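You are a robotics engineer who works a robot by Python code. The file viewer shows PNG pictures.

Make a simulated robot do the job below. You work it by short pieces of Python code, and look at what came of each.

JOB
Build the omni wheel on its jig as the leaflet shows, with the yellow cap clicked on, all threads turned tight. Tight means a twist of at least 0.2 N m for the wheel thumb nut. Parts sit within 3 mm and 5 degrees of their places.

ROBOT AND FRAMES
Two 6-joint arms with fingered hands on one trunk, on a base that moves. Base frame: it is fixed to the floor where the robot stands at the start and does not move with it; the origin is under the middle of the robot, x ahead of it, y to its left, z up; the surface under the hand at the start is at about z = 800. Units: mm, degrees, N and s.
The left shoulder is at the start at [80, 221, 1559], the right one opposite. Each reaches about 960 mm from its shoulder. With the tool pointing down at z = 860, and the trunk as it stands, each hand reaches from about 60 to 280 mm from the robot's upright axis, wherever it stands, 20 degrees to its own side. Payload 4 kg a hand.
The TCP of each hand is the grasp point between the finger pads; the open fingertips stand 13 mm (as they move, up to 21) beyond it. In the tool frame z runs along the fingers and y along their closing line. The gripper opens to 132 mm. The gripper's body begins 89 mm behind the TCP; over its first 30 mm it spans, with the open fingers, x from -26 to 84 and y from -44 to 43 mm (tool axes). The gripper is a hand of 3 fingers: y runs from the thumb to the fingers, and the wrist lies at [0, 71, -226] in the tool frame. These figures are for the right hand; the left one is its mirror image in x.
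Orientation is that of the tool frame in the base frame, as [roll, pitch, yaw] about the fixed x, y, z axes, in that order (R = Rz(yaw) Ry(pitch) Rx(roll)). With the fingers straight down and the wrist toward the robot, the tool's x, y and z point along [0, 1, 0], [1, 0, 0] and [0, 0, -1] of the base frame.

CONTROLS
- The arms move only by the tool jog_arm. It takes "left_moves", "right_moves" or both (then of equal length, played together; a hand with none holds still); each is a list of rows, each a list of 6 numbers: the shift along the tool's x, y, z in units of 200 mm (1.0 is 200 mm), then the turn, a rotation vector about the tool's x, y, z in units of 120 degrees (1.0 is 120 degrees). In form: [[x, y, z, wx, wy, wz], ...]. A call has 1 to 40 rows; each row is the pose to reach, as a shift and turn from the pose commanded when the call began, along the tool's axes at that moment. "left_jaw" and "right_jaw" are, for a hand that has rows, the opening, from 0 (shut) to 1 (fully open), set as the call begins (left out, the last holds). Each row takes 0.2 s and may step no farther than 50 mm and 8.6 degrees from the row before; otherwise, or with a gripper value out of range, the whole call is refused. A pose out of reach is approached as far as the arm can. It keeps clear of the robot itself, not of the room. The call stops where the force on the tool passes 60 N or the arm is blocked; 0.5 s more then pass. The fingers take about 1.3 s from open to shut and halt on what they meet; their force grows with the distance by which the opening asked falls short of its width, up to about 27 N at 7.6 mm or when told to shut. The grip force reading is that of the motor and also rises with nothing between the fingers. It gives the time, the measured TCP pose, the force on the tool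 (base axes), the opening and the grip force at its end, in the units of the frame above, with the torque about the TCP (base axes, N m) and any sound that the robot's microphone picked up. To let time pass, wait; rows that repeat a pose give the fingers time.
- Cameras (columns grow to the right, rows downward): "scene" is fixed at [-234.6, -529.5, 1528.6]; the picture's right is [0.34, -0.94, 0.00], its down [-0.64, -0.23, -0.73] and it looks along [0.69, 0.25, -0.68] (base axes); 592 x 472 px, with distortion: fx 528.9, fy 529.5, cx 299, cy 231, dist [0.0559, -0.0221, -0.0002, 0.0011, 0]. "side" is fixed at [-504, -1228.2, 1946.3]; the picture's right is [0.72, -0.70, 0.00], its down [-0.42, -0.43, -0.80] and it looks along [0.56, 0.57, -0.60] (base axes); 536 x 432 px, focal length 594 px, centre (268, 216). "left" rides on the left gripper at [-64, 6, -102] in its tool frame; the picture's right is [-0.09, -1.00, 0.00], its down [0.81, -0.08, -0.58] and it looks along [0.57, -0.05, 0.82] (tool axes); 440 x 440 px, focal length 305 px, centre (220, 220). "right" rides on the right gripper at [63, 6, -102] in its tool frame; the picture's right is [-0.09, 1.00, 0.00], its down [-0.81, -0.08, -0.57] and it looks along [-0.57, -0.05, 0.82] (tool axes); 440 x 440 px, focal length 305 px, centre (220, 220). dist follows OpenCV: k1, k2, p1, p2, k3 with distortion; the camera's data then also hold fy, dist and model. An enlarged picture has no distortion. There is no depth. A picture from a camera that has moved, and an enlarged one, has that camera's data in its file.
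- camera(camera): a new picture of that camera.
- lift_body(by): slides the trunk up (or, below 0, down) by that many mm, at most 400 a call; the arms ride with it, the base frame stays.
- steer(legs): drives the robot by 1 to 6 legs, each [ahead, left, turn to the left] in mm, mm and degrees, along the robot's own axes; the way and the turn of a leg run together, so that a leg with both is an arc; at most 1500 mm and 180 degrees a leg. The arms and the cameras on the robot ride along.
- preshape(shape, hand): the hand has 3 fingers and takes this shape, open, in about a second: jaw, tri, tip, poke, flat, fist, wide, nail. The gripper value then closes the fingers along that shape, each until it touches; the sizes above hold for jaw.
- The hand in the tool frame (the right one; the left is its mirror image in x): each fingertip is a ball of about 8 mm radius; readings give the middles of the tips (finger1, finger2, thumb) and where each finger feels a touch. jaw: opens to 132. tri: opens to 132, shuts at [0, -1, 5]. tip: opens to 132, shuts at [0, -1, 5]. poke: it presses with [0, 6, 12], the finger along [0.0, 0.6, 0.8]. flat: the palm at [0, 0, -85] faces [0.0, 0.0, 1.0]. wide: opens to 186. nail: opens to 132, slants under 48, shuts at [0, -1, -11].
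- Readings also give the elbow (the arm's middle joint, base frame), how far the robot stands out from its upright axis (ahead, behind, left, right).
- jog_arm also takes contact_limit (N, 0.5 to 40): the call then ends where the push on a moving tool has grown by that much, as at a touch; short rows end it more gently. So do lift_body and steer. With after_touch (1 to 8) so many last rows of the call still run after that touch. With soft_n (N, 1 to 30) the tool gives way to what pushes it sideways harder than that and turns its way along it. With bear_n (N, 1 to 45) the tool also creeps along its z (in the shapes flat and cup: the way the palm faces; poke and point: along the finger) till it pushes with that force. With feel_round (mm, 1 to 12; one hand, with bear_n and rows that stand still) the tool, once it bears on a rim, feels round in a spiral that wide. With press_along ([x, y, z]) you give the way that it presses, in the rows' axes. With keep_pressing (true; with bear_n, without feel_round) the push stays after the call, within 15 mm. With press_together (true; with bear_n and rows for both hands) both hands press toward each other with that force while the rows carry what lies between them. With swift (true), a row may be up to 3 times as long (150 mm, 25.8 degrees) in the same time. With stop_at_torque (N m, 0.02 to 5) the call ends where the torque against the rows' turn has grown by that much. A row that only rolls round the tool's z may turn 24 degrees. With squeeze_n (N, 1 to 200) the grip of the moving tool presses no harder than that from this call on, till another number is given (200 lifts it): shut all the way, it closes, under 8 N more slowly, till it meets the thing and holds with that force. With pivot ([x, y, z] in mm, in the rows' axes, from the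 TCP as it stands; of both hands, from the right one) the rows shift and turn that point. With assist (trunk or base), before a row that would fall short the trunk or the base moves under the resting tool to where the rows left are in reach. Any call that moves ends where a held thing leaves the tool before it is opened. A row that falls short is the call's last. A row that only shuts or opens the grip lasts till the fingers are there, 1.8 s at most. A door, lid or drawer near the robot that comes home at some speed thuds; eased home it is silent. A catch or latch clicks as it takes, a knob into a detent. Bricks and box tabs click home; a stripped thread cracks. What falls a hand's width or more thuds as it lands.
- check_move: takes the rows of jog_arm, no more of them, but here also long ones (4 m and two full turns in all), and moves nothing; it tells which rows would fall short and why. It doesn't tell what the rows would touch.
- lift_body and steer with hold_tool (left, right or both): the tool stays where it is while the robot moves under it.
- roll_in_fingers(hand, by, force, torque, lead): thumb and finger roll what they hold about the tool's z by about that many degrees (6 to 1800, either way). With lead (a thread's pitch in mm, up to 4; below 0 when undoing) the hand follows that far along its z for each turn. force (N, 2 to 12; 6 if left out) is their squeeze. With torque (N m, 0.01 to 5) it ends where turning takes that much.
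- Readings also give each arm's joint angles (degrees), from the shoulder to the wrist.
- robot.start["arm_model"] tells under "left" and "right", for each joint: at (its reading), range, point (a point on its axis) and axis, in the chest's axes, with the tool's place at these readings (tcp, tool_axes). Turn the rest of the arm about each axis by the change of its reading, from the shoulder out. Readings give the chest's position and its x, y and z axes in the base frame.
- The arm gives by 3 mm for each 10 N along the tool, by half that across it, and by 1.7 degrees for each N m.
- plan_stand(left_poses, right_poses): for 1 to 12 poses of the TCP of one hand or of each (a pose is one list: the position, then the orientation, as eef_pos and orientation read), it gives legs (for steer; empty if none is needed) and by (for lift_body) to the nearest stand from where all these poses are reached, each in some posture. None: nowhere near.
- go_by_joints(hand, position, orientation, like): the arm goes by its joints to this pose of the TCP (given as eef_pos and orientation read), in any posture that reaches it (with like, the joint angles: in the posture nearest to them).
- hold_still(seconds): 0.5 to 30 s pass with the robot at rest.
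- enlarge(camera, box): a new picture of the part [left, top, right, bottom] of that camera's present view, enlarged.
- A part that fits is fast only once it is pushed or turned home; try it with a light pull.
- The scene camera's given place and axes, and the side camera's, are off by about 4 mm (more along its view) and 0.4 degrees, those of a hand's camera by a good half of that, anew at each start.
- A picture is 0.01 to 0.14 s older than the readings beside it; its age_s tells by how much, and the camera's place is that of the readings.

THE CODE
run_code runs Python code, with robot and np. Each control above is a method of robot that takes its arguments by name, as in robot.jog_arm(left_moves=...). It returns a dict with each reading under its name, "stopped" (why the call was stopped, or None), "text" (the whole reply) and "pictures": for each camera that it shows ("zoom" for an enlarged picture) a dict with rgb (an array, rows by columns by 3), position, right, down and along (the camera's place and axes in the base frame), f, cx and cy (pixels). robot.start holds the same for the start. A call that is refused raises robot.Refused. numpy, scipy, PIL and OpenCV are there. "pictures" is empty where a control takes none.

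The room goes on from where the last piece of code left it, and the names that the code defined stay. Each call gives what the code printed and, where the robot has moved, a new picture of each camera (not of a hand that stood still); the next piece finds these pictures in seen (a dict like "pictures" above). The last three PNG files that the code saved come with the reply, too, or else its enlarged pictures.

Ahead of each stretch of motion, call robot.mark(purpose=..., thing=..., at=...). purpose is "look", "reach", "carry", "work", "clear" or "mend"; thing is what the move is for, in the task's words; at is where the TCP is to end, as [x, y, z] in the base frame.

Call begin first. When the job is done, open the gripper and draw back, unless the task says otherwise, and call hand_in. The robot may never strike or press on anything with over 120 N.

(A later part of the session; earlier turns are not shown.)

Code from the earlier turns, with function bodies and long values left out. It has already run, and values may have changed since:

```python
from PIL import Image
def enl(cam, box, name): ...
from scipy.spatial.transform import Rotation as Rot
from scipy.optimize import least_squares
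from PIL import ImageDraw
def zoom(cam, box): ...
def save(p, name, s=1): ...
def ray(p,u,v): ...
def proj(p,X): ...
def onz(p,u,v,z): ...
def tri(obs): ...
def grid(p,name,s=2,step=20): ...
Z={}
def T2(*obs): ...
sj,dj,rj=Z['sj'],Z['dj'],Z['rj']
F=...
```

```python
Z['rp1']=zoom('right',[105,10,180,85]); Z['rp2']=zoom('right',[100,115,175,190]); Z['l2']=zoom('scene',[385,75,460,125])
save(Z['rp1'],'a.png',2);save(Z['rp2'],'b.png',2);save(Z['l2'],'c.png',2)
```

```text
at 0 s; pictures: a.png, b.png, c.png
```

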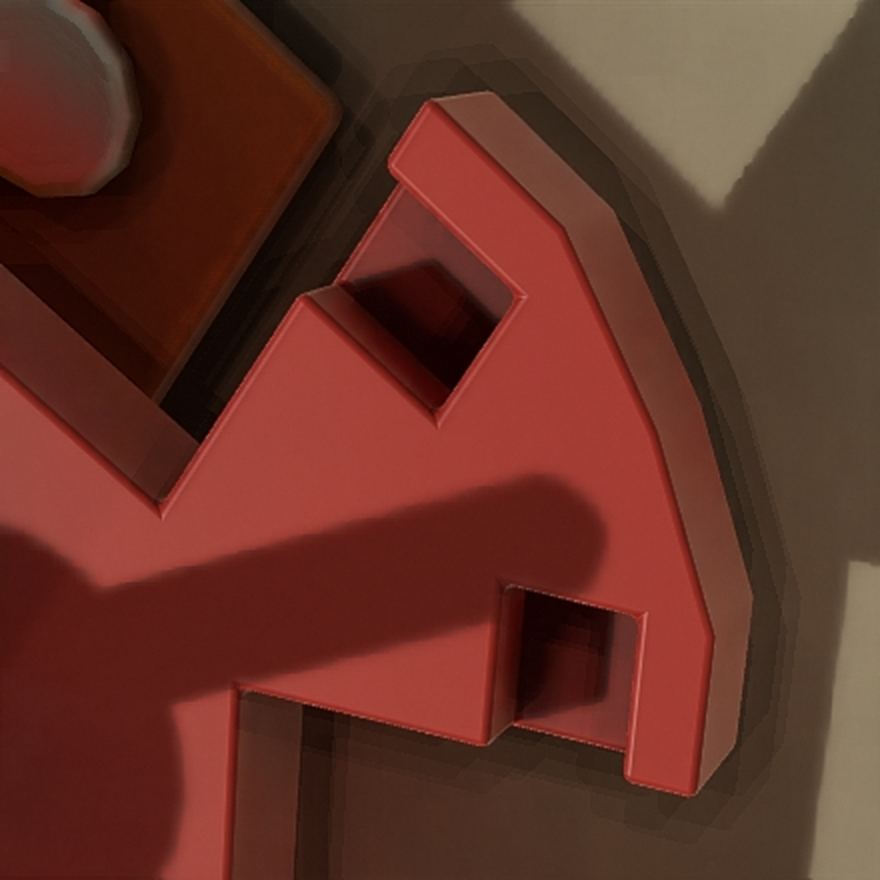

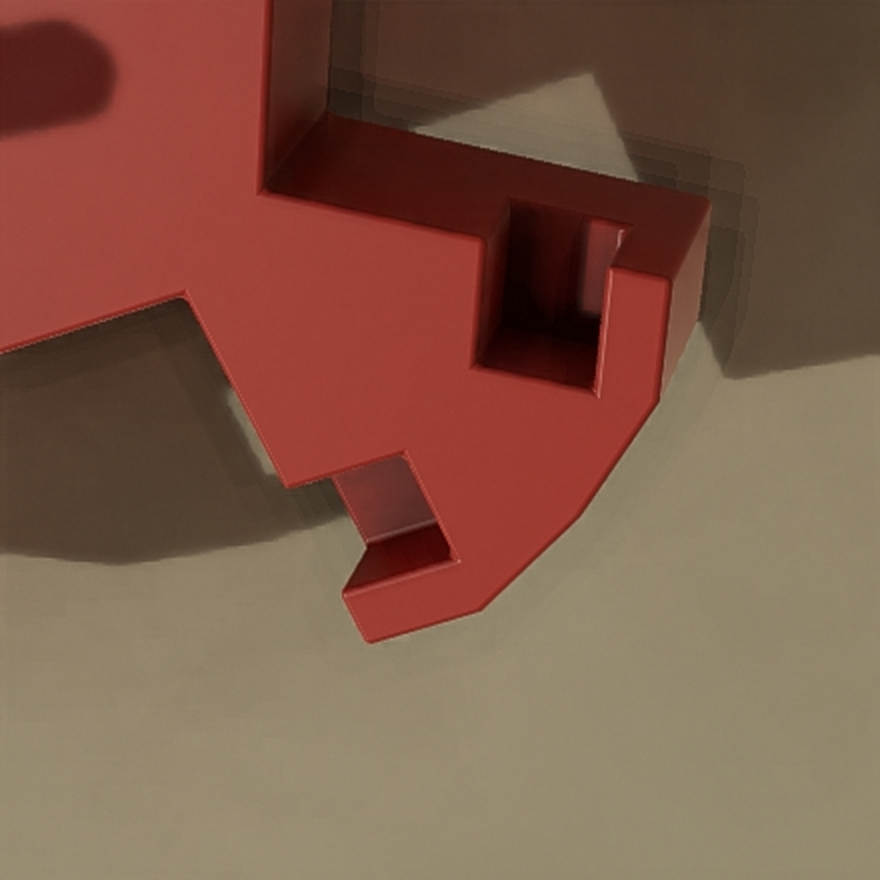

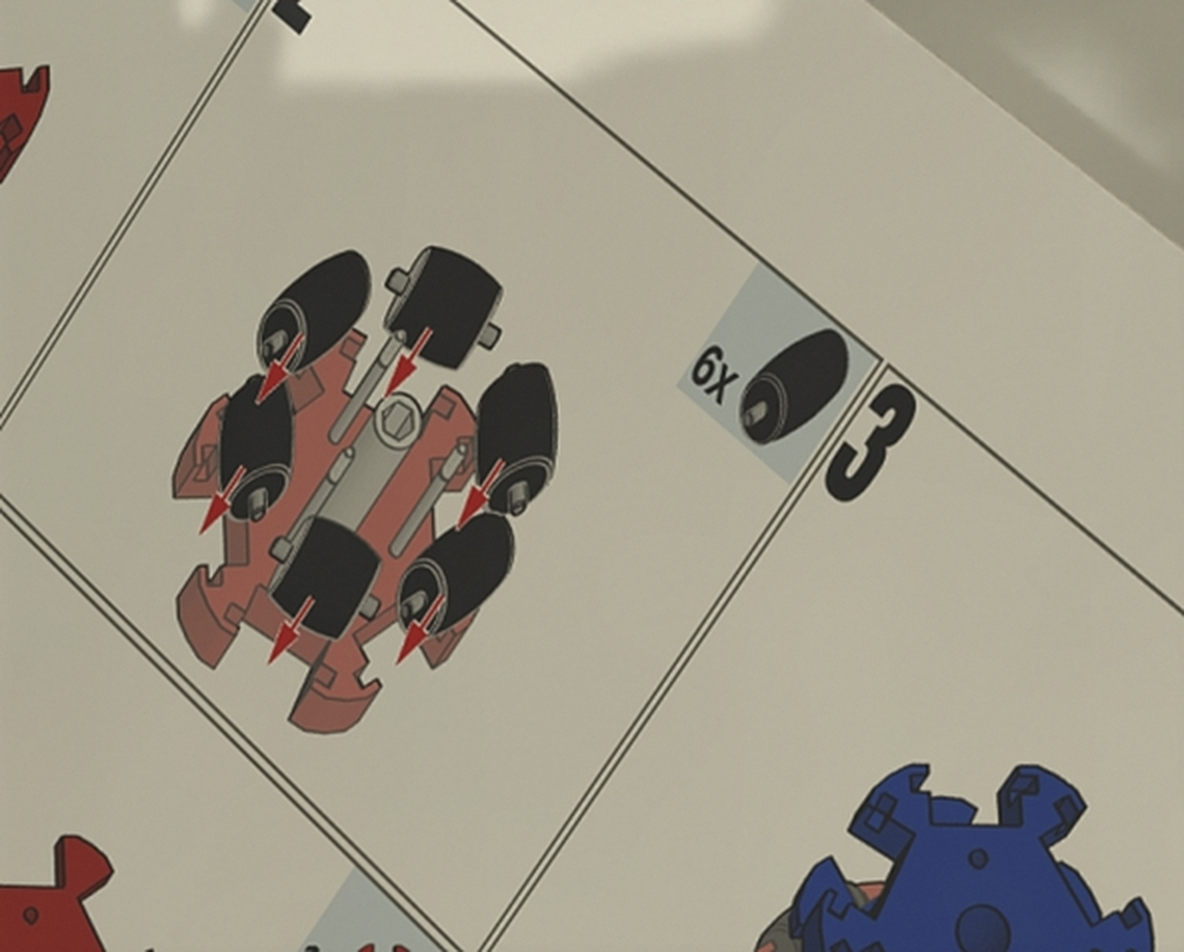

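```python
def O2(p,u,v,z): return onz(p,u/2,v/2,z)
zt=837
p=Z['rp1']
pts1={'n0':(162,516),'a':(301,295),'b':(438,428),'c':(527,296),'d':(388,164),'e':(430,100),'n1':(233,685),'a2':(485,744),'b2':(500,580),'c2':(647,613),'d2':(626,779),'e2':(694,797)}
P1={k:O2(p,*v,zt) for k,v in pts1.items()}
p=Z['rp2']
pts2={'n0':(259,192),'a':(481,239),'b':(471,367),'c':(598,397),'d':(611,267),'e':(669,279),'n1':(187,293),'a2':(288,488),'b2':(407,452),'c2':(460,561),'d2':(343,594),'e2':(368,643)}
P2={k:O2(p,*v,zt) for k,v in pts2.items()}
for P in (P1,P2):
    for k in P: print(k,P[k])
    for a,b in [('n0','a'),('a','b'),('b','c'),('a','d'),('d','e'),('n1','a2'),('a2','b2'),('b2','c2'),('a2','d2'),('d2','e2'),('n0','n1')]:
        print(a,b,round(np.linalg.norm(P[a]-P[b]),2),end='; ')
    print()
print('notch w',np.linalg.norm(P1['n1']-P2['n0']),np.linalg.norm(P1['a2']-P2['a']),np.linalg.norm(P1['b2']-P2['b']))
sr1,sr2,dr=Z['sr1'],Z['sr2'],Z['dr']
print('tray corners')
print(T2((sr1,70,326),(dr,335,70)),T2((sr1,925,80),(dr,853,90)),T2((sr2,218,893),(dr,194,803)),T2((sr2,1144,543),(dr,794,829)))
print('axle ends')
print(T2((sr1,183,355),(dr,361,92)),T2((sr1,488,270),(dr,542,98)))
print(T2((sr2,226,642),(dr,251,681)),T2((sr2,549,528),(dr,454,688)))
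print(T2((sr1,632,224),(dr,626,103)),T2((sr1,924,143),(dr,808,108)))
print(T2((sr2,696,470),(dr,549,694)),T2((sr2,1003,364),(dr,752,702)))
```

```text
n0 [ 543.43 -177.09  837.  ]
a [ 553.1  -168.16  837.  ]
b [ 558.55 -174.49  837.  ]
c [ 564.35 -169.23  837.  ]
d [ 558.79 -163.14  837.  ]
e [ 561.47 -160.75  837.  ]
n1 [ 544.95 -185.16  837.  ]
a2 [ 557.56 -189.17  837.  ]
b2 [ 560.13 -181.57  837.  ]
c2 [ 567.44 -183.78  837.  ]
d2 [ 564.7  -191.54  837.  ]
e2 [ 568.15 -192.74  837.  ]
n0 a 13.16; a b 8.35; b c 7.83; a d 7.58; d e 3.59; n1 a2 13.24; a2 b2 8.02; b2 c2 7.63; a2 d2 7.52; d2 e2 3.66; n0 n1 8.21; 
n0 [ 532.34 -223.82  837.  ]
a [ 544.75 -227.8   837.  ]
b [ 542.24 -235.58  837.  ]
c [ 549.53 -238.17  837.  ]
d [ 552.11 -230.18  837.  ]
e [ 555.42 -231.23  837.  ]
n1 [ 526.32 -229.47  837.  ]
a2 [ 528.99 -242.28  837.  ]
b2 [ 536.97 -240.62  837.  ]
c2 [ 538.47 -248.06  837.  ]
d2 [ 530.53 -249.61  837.  ]
e2 [ 531.24 -253.09  837.  ]
n0 a 13.04; a b 8.18; b c 7.73; a d 7.73; d e 3.47; n1 a2 13.09; a2 b2 8.15; b2 c2 7.59; a2 d2 7.49; d2 e2 3.55; n0 n1 8.26; 
notch w 40.66310115249483 40.69870849790652 56.89741995927233
tray corners
(array([ 329.82, -173.34,  798.05]), array([1.9, 1.9])) (array([ 436.9 , -292.36,  798.06]), array([2.6, 2.6])) (array([ 106.34, -374.95,  798.77]), array([2.1, 2.1])) (array([ 213.66, -493.71,  798.65]), array([2.9, 2.9]))
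axle ends
(array([ 316.04, -203.01,  816.16]), array([1.6, 1.6])) (array([ 353.17, -242.95,  815.06]), array([2.4, 2.4]))
(array([ 136.66, -364.54,  815.58]), array([1.6, 1.6])) (array([ 172.75, -405.47,  816.42]), array([2.3, 2.3]))
(array([ 370.05, -262.58,  815.74]), array([1.8, 1.8])) (array([ 406.97, -302.87,  815.22]), array([2.8, 2.8]))
(array([ 190.66, -424.05,  815.35]), array([1.9, 1.9])) (array([ 226.18, -465.22,  816.48]), array([2.5, 2.5]))
at 0 s; pictures: none, as the robot has not moved
```

```python
Z['sb']=zoom('scene',[180,112,280,190]); Z['db']=zoom('side',[238,150,328,215]); Z['lb']=zoom('left',[0,65,170,235])
save(Z['sb'],'a.png',2);save(Z['db'],'b.png',2);save(Z['lb'],'c.png',2)
```

```text
at 0 s; pictures: a.png, b.png, c.png
```

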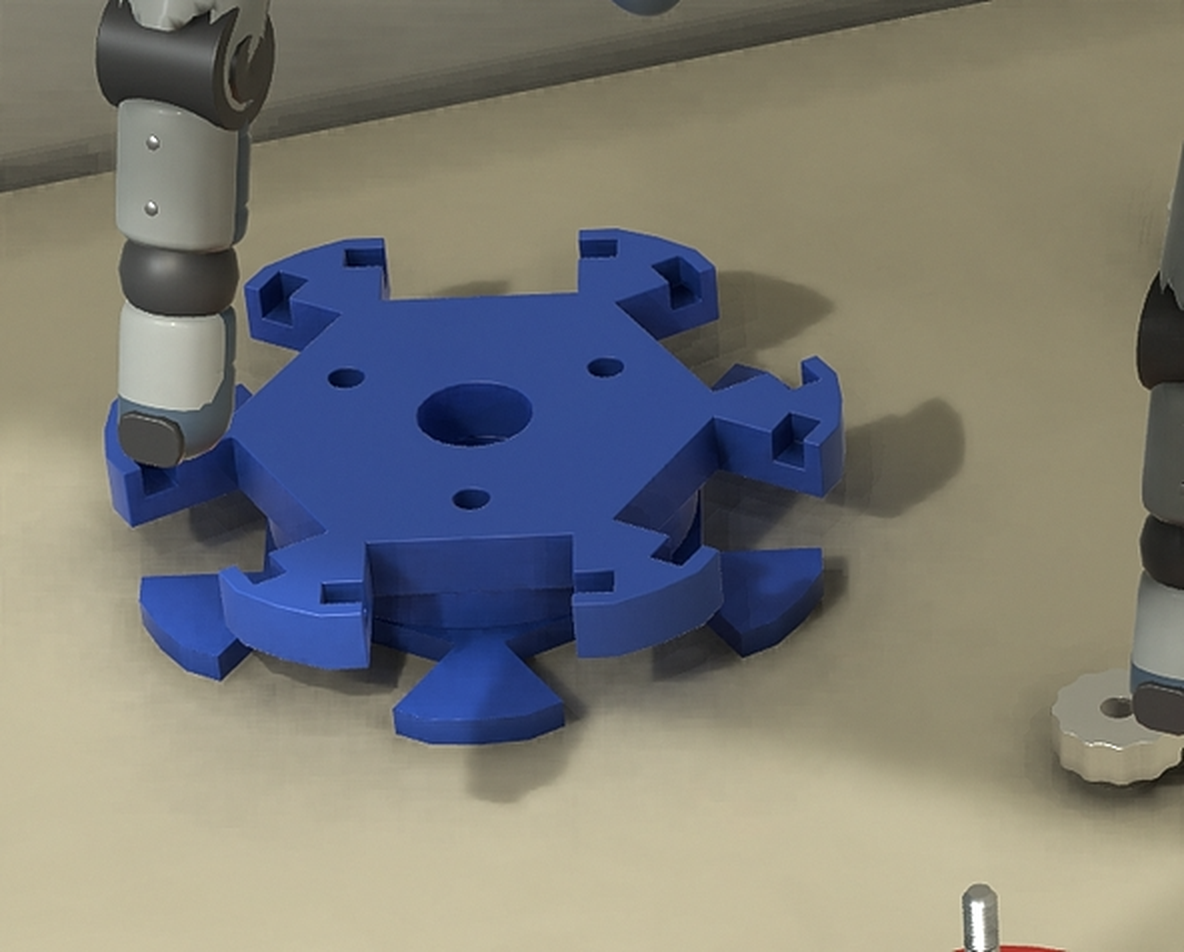

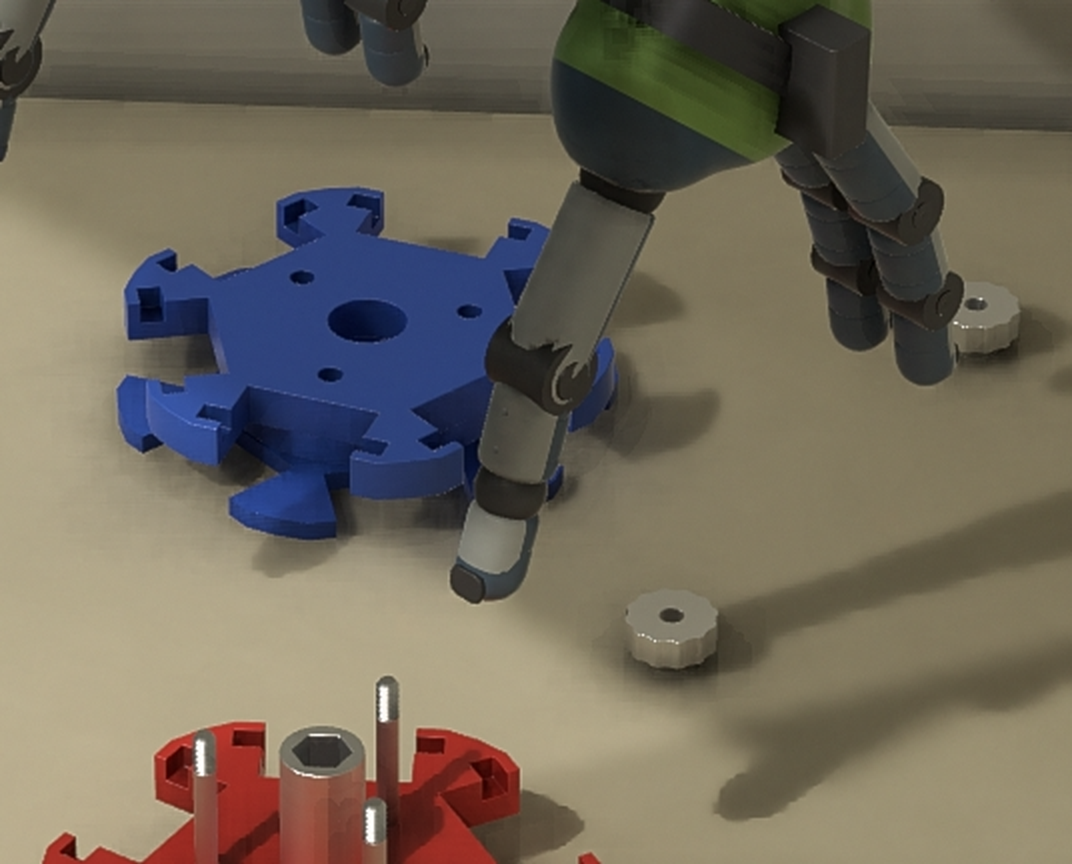

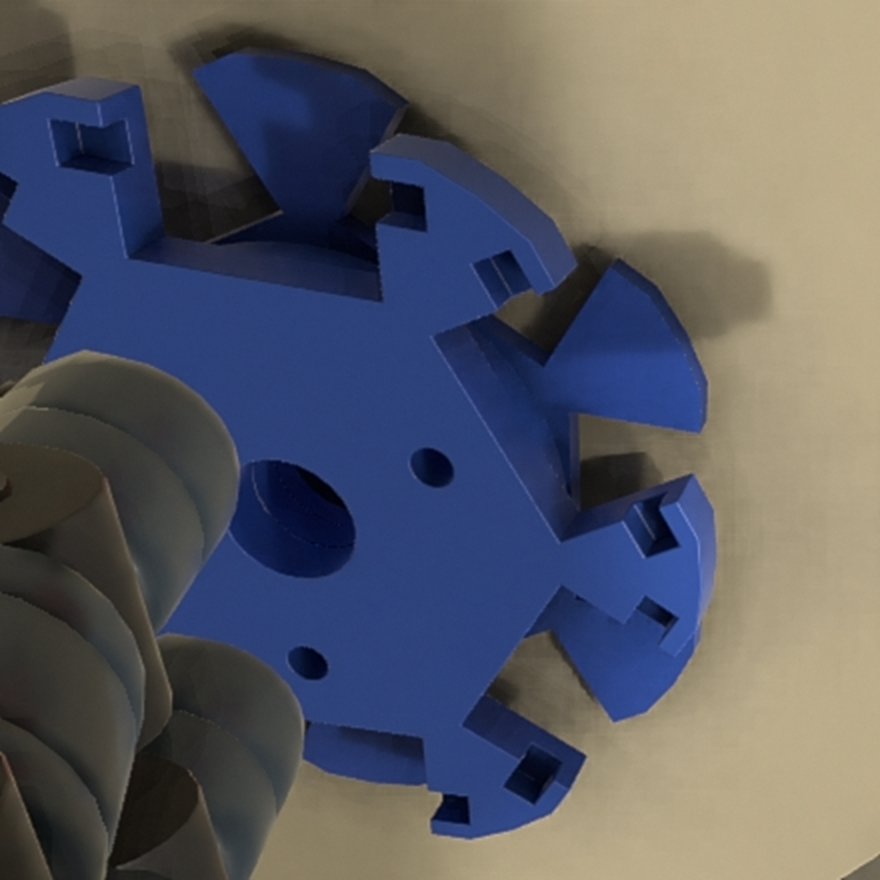

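```python
Z['st']=zoom('scene',[350,255,450,335]); Z['dt']=zoom('side',[282,260,357,320]); Z['rt']=zoom('right',[45,290,155,400])
save(Z['st'],'a.png',2);save(Z['dt'],'b.png',2);save(Z['rt'],'c.png',2)
```

```text
at 0 s; pictures: a.png, b.png, c.png
```

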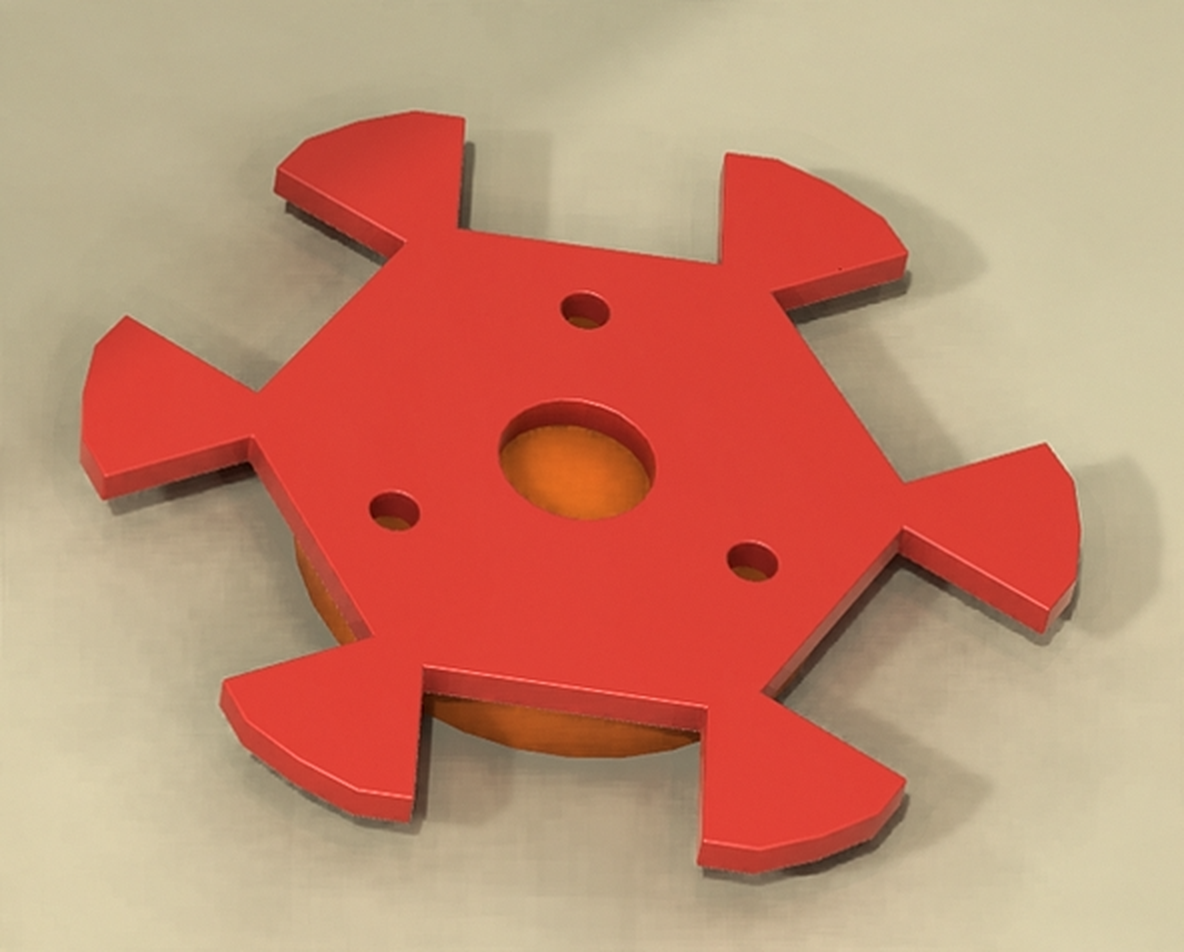

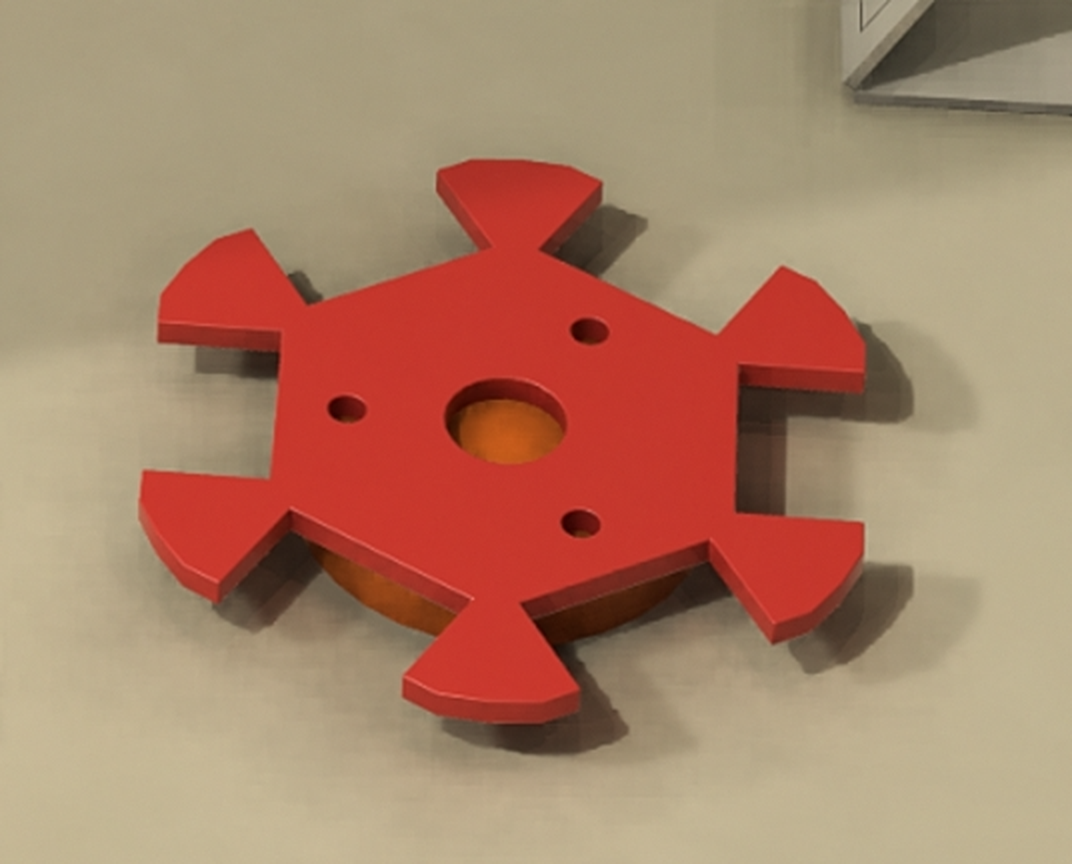

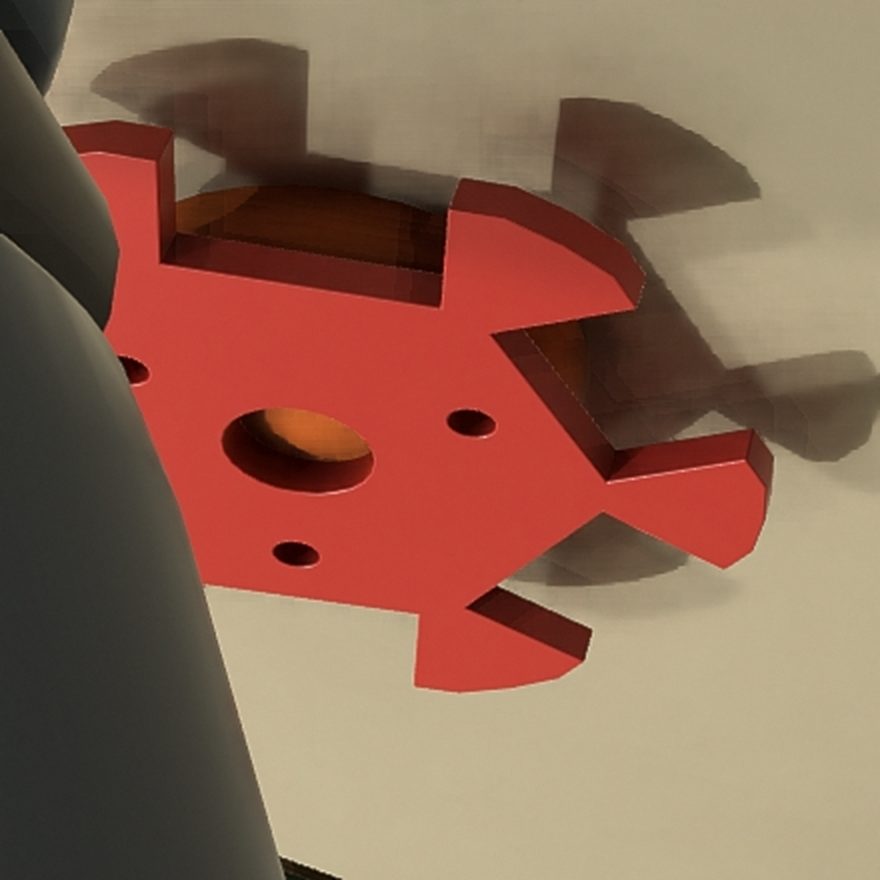

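```python
Z['sc']=zoom('scene',[450,228,545,304]); Z['dc']=zoom('side',[360,268,435,328]); Z['lj']=zoom('left',[245,0,405,100])
save(Z['sc'],'a.png',2);save(Z['dc'],'b.png',2);save(Z['lj'],'c.png',2)
```

```text
at 0 s; pictures: a.png, b.png, c.png
```

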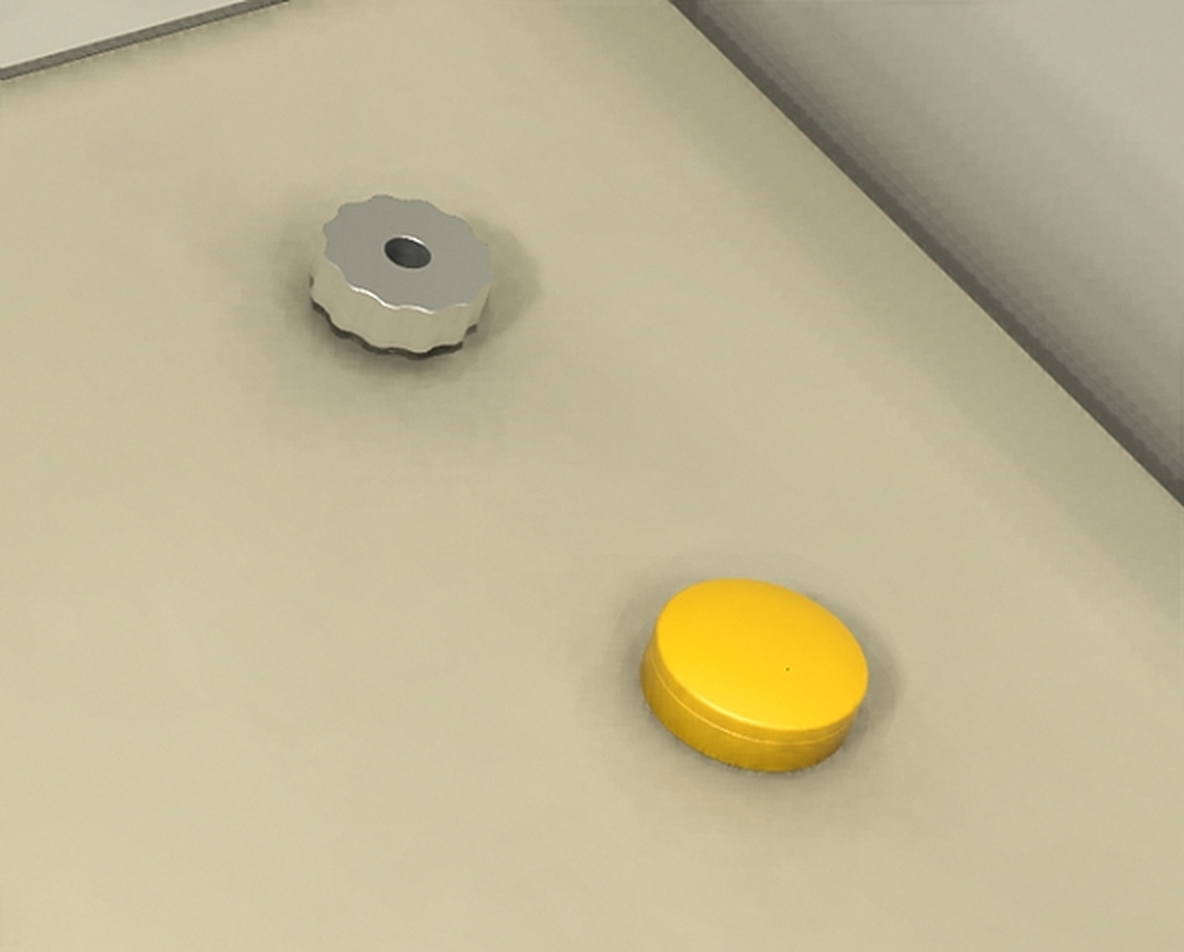

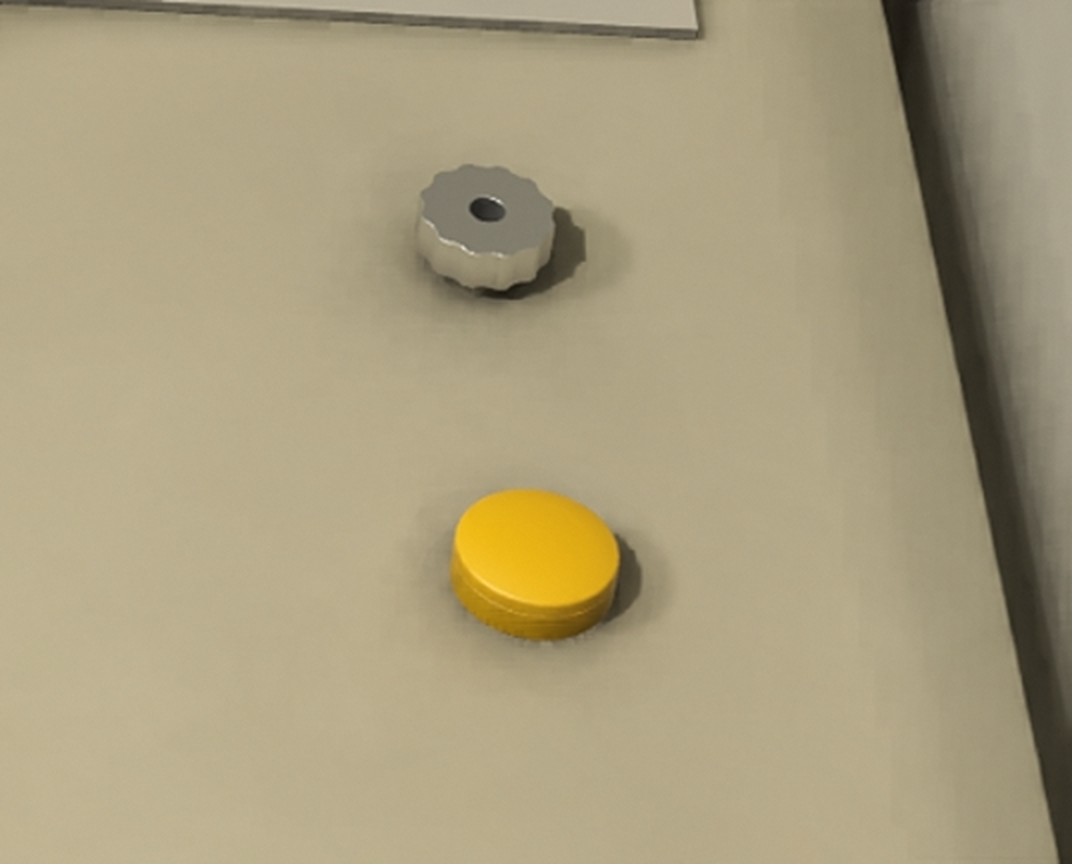

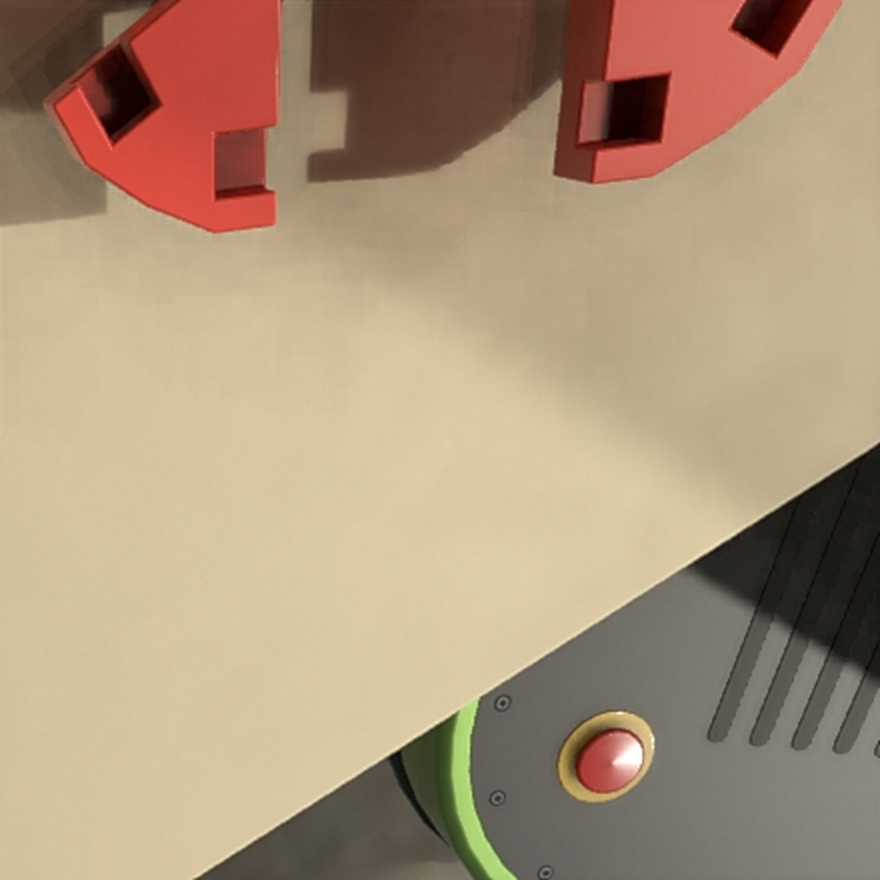

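```python
from scipy import ndimage as ndi
def Rz(d): return Rot.from_euler('z',d,degrees=True).as_matrix()
for k in Z: Z[k]['cam']={'s':'scene','d':'side','r':'right','l':'left'}[k[0]]
Z['l2']['cam']='scene'
CAL={c:np.zeros(6) for c in ['scene','side','right','left']}
def corr(p,c=None):
    if c is None: c=CAL[p['cam']]
    R=np.stack([p['right'],p['down'],p['along']],1)
    u,_,vt=np.linalg.svd(R); R=u@vt
    R2=R@Rot.from_rotvec(np.radians(c[3:])).as_matrix()
    q=dict(p); q['position']=p['position']+R@c[:3]; q['right'],q['down'],q['along']=R2.T
    return q
SH=dict(a=42.5,w=20.35,p0=55.6,p1=63.2,pl=28.45,ro=66.8,rs=30.,rh=11.3,rsh=3.4)
def plate_edges(S,kind):
    E=[]
    for k in range(6):
        R=Rz(60*k)
        L=[]
        L.append(((S['a'],-S['w']),(S['a'],S['w'])))
        for s in (1,-1):
            if kind=='top':
                L.append(((S['a'],s*S['w']),(S['ro'],s*S['w'])))
            else:
                L+= [((S['a'],s*S['w']),(S['p0'],s*S['w'])),((S['p0'],s*S['w']),(S['p0'],s*S['pl'])),((S['p0'],s*S['pl']),(S['p1'],s*S['pl'])),((S['p1'],s*S['pl']),(S['p1'],s*S['w'])),((S['p1'],s*S['w']),(S['ro'],s*S['w']))]
            L.append(((S['ro'],s*S['w']),(S['ro'],s*(S['pl']-1))))
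        for a,b in L: E.append((R@[*a,0],R@[*b,0]))
    if kind!='base':
        for c,r,n in [((0,0,0),S['rh'],16)]+[(Rz(120*k)@[S['rs'],0,0],S['rsh'],8) for k in range(3)]:
            for i in range(n):
                t=2*np.pi*i/n; m=np.array(c)+r*np.array([np.cos(t),np.sin(t),0]); d=np.array([-np.sin(t),np.cos(t),0])*0.3
                E.append((m-d,m+d))
    return np.array(E)
def pose_pts(o,X):
    R=Rz(o[3]) if len(o)==4 else Rot.from_euler('xyz',[o[4],o[5],o[3]],degrees=True).as_matrix()
    return X@R.T+np.array(o[:3])
def overlay(p,segs,name,s=2,pts=None,col=(0,255,255)):
    im=Image.fromarray(p['rgb']).resize((p['rgb'].shape[1]*s,p['rgb'].shape[0]*s),Image.LANCZOS); d=ImageDraw.Draw(im); q=corr(p)
    for a,b in segs:
        u=proj(q,[a,b])*s; d.line([tuple(u[0]),tuple(u[1])],fill=col,width=1)
    if pts is not None:
        for u in proj(q,pts)*s: d.ellipse([u[0]-2,u[1]-2,u[0]+2,u[1]+2],outline=(255,255,0))
    im.save(name)
sb,db,lb,st,dt,rt,sc,dc,lj=[Z[k] for k in 'sb db lb st dt rt sc dc lj'.split()]
# manual tie points (2x pixel coordinates)
TP={
'hub':[('sj',591,299),('dj',530,288),('rj',87,471)],
'A':[('sj',624,168),('dj',604,207),('rj',305,398)],
'B':[('sj',415,321),('dj',397,268)],
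'C':[('sj',730,351),('dj',590,345),('rj',105,732)],
'c2':[('sj',802,625),('dj',605,555),('rj',247,711)],
'c4':[('sj',875,441),('dj',740,456),('rj',536,650)],
'bh':[('sb',474.5,414),('db',367.5,321),('lb',292,518)],
'b1':[('sb',471,499),('db',330,374.5),],
'b2':[('sb',346,378),('db',302,277),('lb',308,663)],
'b3':[('sb',605,367.5),('db',469.5,311.5)],
'th':[('st',577.5,459),('dt',506,421),('rt',298,450)],
't1':[('st',585,310),('dt',589.5,330.5),('rt',471,423)],
't2':[('st',394.5,510.5),('dt',347.5,408.5)],
't3':[('st',752.5,561),('dt',581,523.5),('rt',296,554)],
'nut3':[('sc',407.5,252),('dc',487.5,208.5)],
'cap':[('sc',762,654),('dc',537,547)],
'nut1':[('sb',1116,707),('db',671.5,615),],
'tr1':[('sr1',70,326),('dr',335,70)],'tr2':[('sr1',925,80),('dr',853,90)],'tr3':[('sr2',218,893),('dr',194,803)],'tr4':[('sr2',1144,543),('dr',794,829)],
}
TP['b1'].append(('lb',432,468))
for k,o in TP.items():
    print(k,*T2(*[(Z[n],u,v) for n,u,v in o]))
```

```text
hub [ 495.83 -187.98  878.02] [3.5 2.2 2.8]
A [ 525.41 -181.77  882.03] [3.7 2.3 3.1]
B [ 481.58 -159.72  876.3 ] [1.9 1.9]
C [ 486.45 -216.81  882.63] [3.8 2.  3.1]
c2 [ 476.54 -232.05  837.03] [4.3 2.4 3.6]
c4 [ 524.44 -226.63  836.58] [4.4 2.1 3.5]
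bh [701.21   4.44 824.32] [3.4 3.3 3.8]
b1 [674.56  -7.62 823.85] [3.3 3.2 3.8]
b2 [706.08  36.43 822.35] [2.9 3.5 3.8]
b3 [731.28  -6.41 819.65] [2.7 2.7]
th [ 399.22 -490.46  820.64] [5.6 1.7 4.1]
t1 [ 428.83 -485.3   820.78] [5.8 1.7 4.3]
t2 [ 384.41 -463.49  813.29] [2.9 2.9]
t3 [ 388.83 -518.49  820.82] [5.8 1.6 4.3]
nut3 [ 580.05 -613.23  806.13] [4.2 4.2]
cap [ 516.69 -671.27  801.54] [4.1 4.1]
nut1 [ 677.24 -139.83  805.29] [3. 3.]
tr1 [ 329.82 -173.34  798.05] [1.9 1.9]
tr2 [ 436.9  -292.36  798.06] [2.6 2.6]
tr3 [ 106.34 -374.95  798.77] [2.1 2.1]
tr4 [ 213.66 -493.71  798.65] [2.9 2.9]
at 0 s; pictures: none, as the robot has not moved
```

```python
cams=['scene','side','right','left']
SIG={'scene':np.array([3,3,5,.3,.3,.3]),'side':np.array([3,3,5,.3,.3,.3]),'right':np.array([1.5,1.5,2,.18,.18,.18]),'left':np.array([1.5,1.5,2,.18,.18,.18])}
names=list(TP)
X0=np.array([T2(*[(Z[n],u,v) for n,u,v in TP[k]])[0] for k in names])
def res(x):
    C={c:x[6*i:6*i+6] for i,c in enumerate(cams)}; X=x[24:].reshape(-1,3); r=[]
    for c in cams: r+=list(C[c]/SIG[c])
    for k,P in zip(names,X):
        for n,u,v in TP[k]:
            r+=list((proj(corr(Z[n],C[Z[n]['cam']]),P)[0]-[u/2,v/2])/0.7)
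    return np.array(r)
s=least_squares(res,np.r_[np.zeros(24),X0.ravel()],loss='soft_l1')
for i,c in enumerate(cams): CAL[c]=s.x[6*i:6*i+6]; print(c,CAL[c])
PT=dict(zip(names,s.x[24:].reshape(-1,3)))
for k in names: print(k,PT[k])
print(np.abs(s.fun[24:]).max(),s.fun[24:].std())
ang=lambda v: np.degrees(np.arctan2(v[1],v[0]))
OB={'base':np.array([*PT['hub'][:2],PT['c2'][2],ang(PT['A']-PT['hub'])-30]),'blue':np.array([*PT['bh'],ang(PT['b3']-PT['bh'])]),'top':np.array([*PT['th'],ang(PT['t1']-PT['th'])])}
print(OB)
def segs(ob,o=None): 
    E=plate_edges(SH,ob); return pose_pts(OB[ob] if o is None else o,E.reshape(-1,3)).reshape(-1,2,3)
overlay(rj,segs('base'),'a.png');overlay(sb,segs('blue'),'b.png');overlay(st,segs('top'),'c.png')
```

```text
scene [ 1.36  1.04 -1.22  0.31  0.29 -0.35]
side [ 0.23 -1.76  0.86 -0.09  0.09  0.2 ]
right [-0.33 -0.26  1.66  0.09 -0.04  0.03]
left [-0.26  0.69 -0.51 -0.05 -0.02 -0.05]
hub [ 498.45 -190.4   879.38]
A [ 527.8  -184.46  883.61]
B [ 478.59 -168.31  883.57]
C [ 489.14 -219.05  883.68]
c2 [ 479.09 -234.55  837.97]
c4 [ 526.64 -229.16  838.02]
bh [700.7   -0.64 828.83]
b1 [674.74 -12.25 827.84]
b2 [704.38  29.97 828.13]
b3 [726.47 -16.96 827.87]
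th [ 401.15 -492.91  821.13]
t1 [ 430.7  -487.84  821.31]
t2 [ 382.01 -469.85  821.37]
t3 [ 390.69 -520.97  821.32]
nut3 [ 576.32 -618.9   814.96]
cap [ 513.37 -676.46  810.35]
nut1 [ 672.73 -149.29  813.8 ]
tr1 [ 326.82 -182.96  807.2 ]
tr2 [ 433.87 -300.37  806.52]
tr3 [ 105.48 -382.04  807.3 ]
tr4 [ 212.22 -499.66  806.58]
1.7724562247159221 0.34130934153583264
{'base': array([ 498.45, -190.4 ,  837.97,  -18.56]), 'blue': array([700.7 ,  -0.64, 828.83, -32.35]), 'top': array([ 401.15, -492.91,  821.13,    9.74])}
at 0 s; pictures: a.png, b.png, c.png
```

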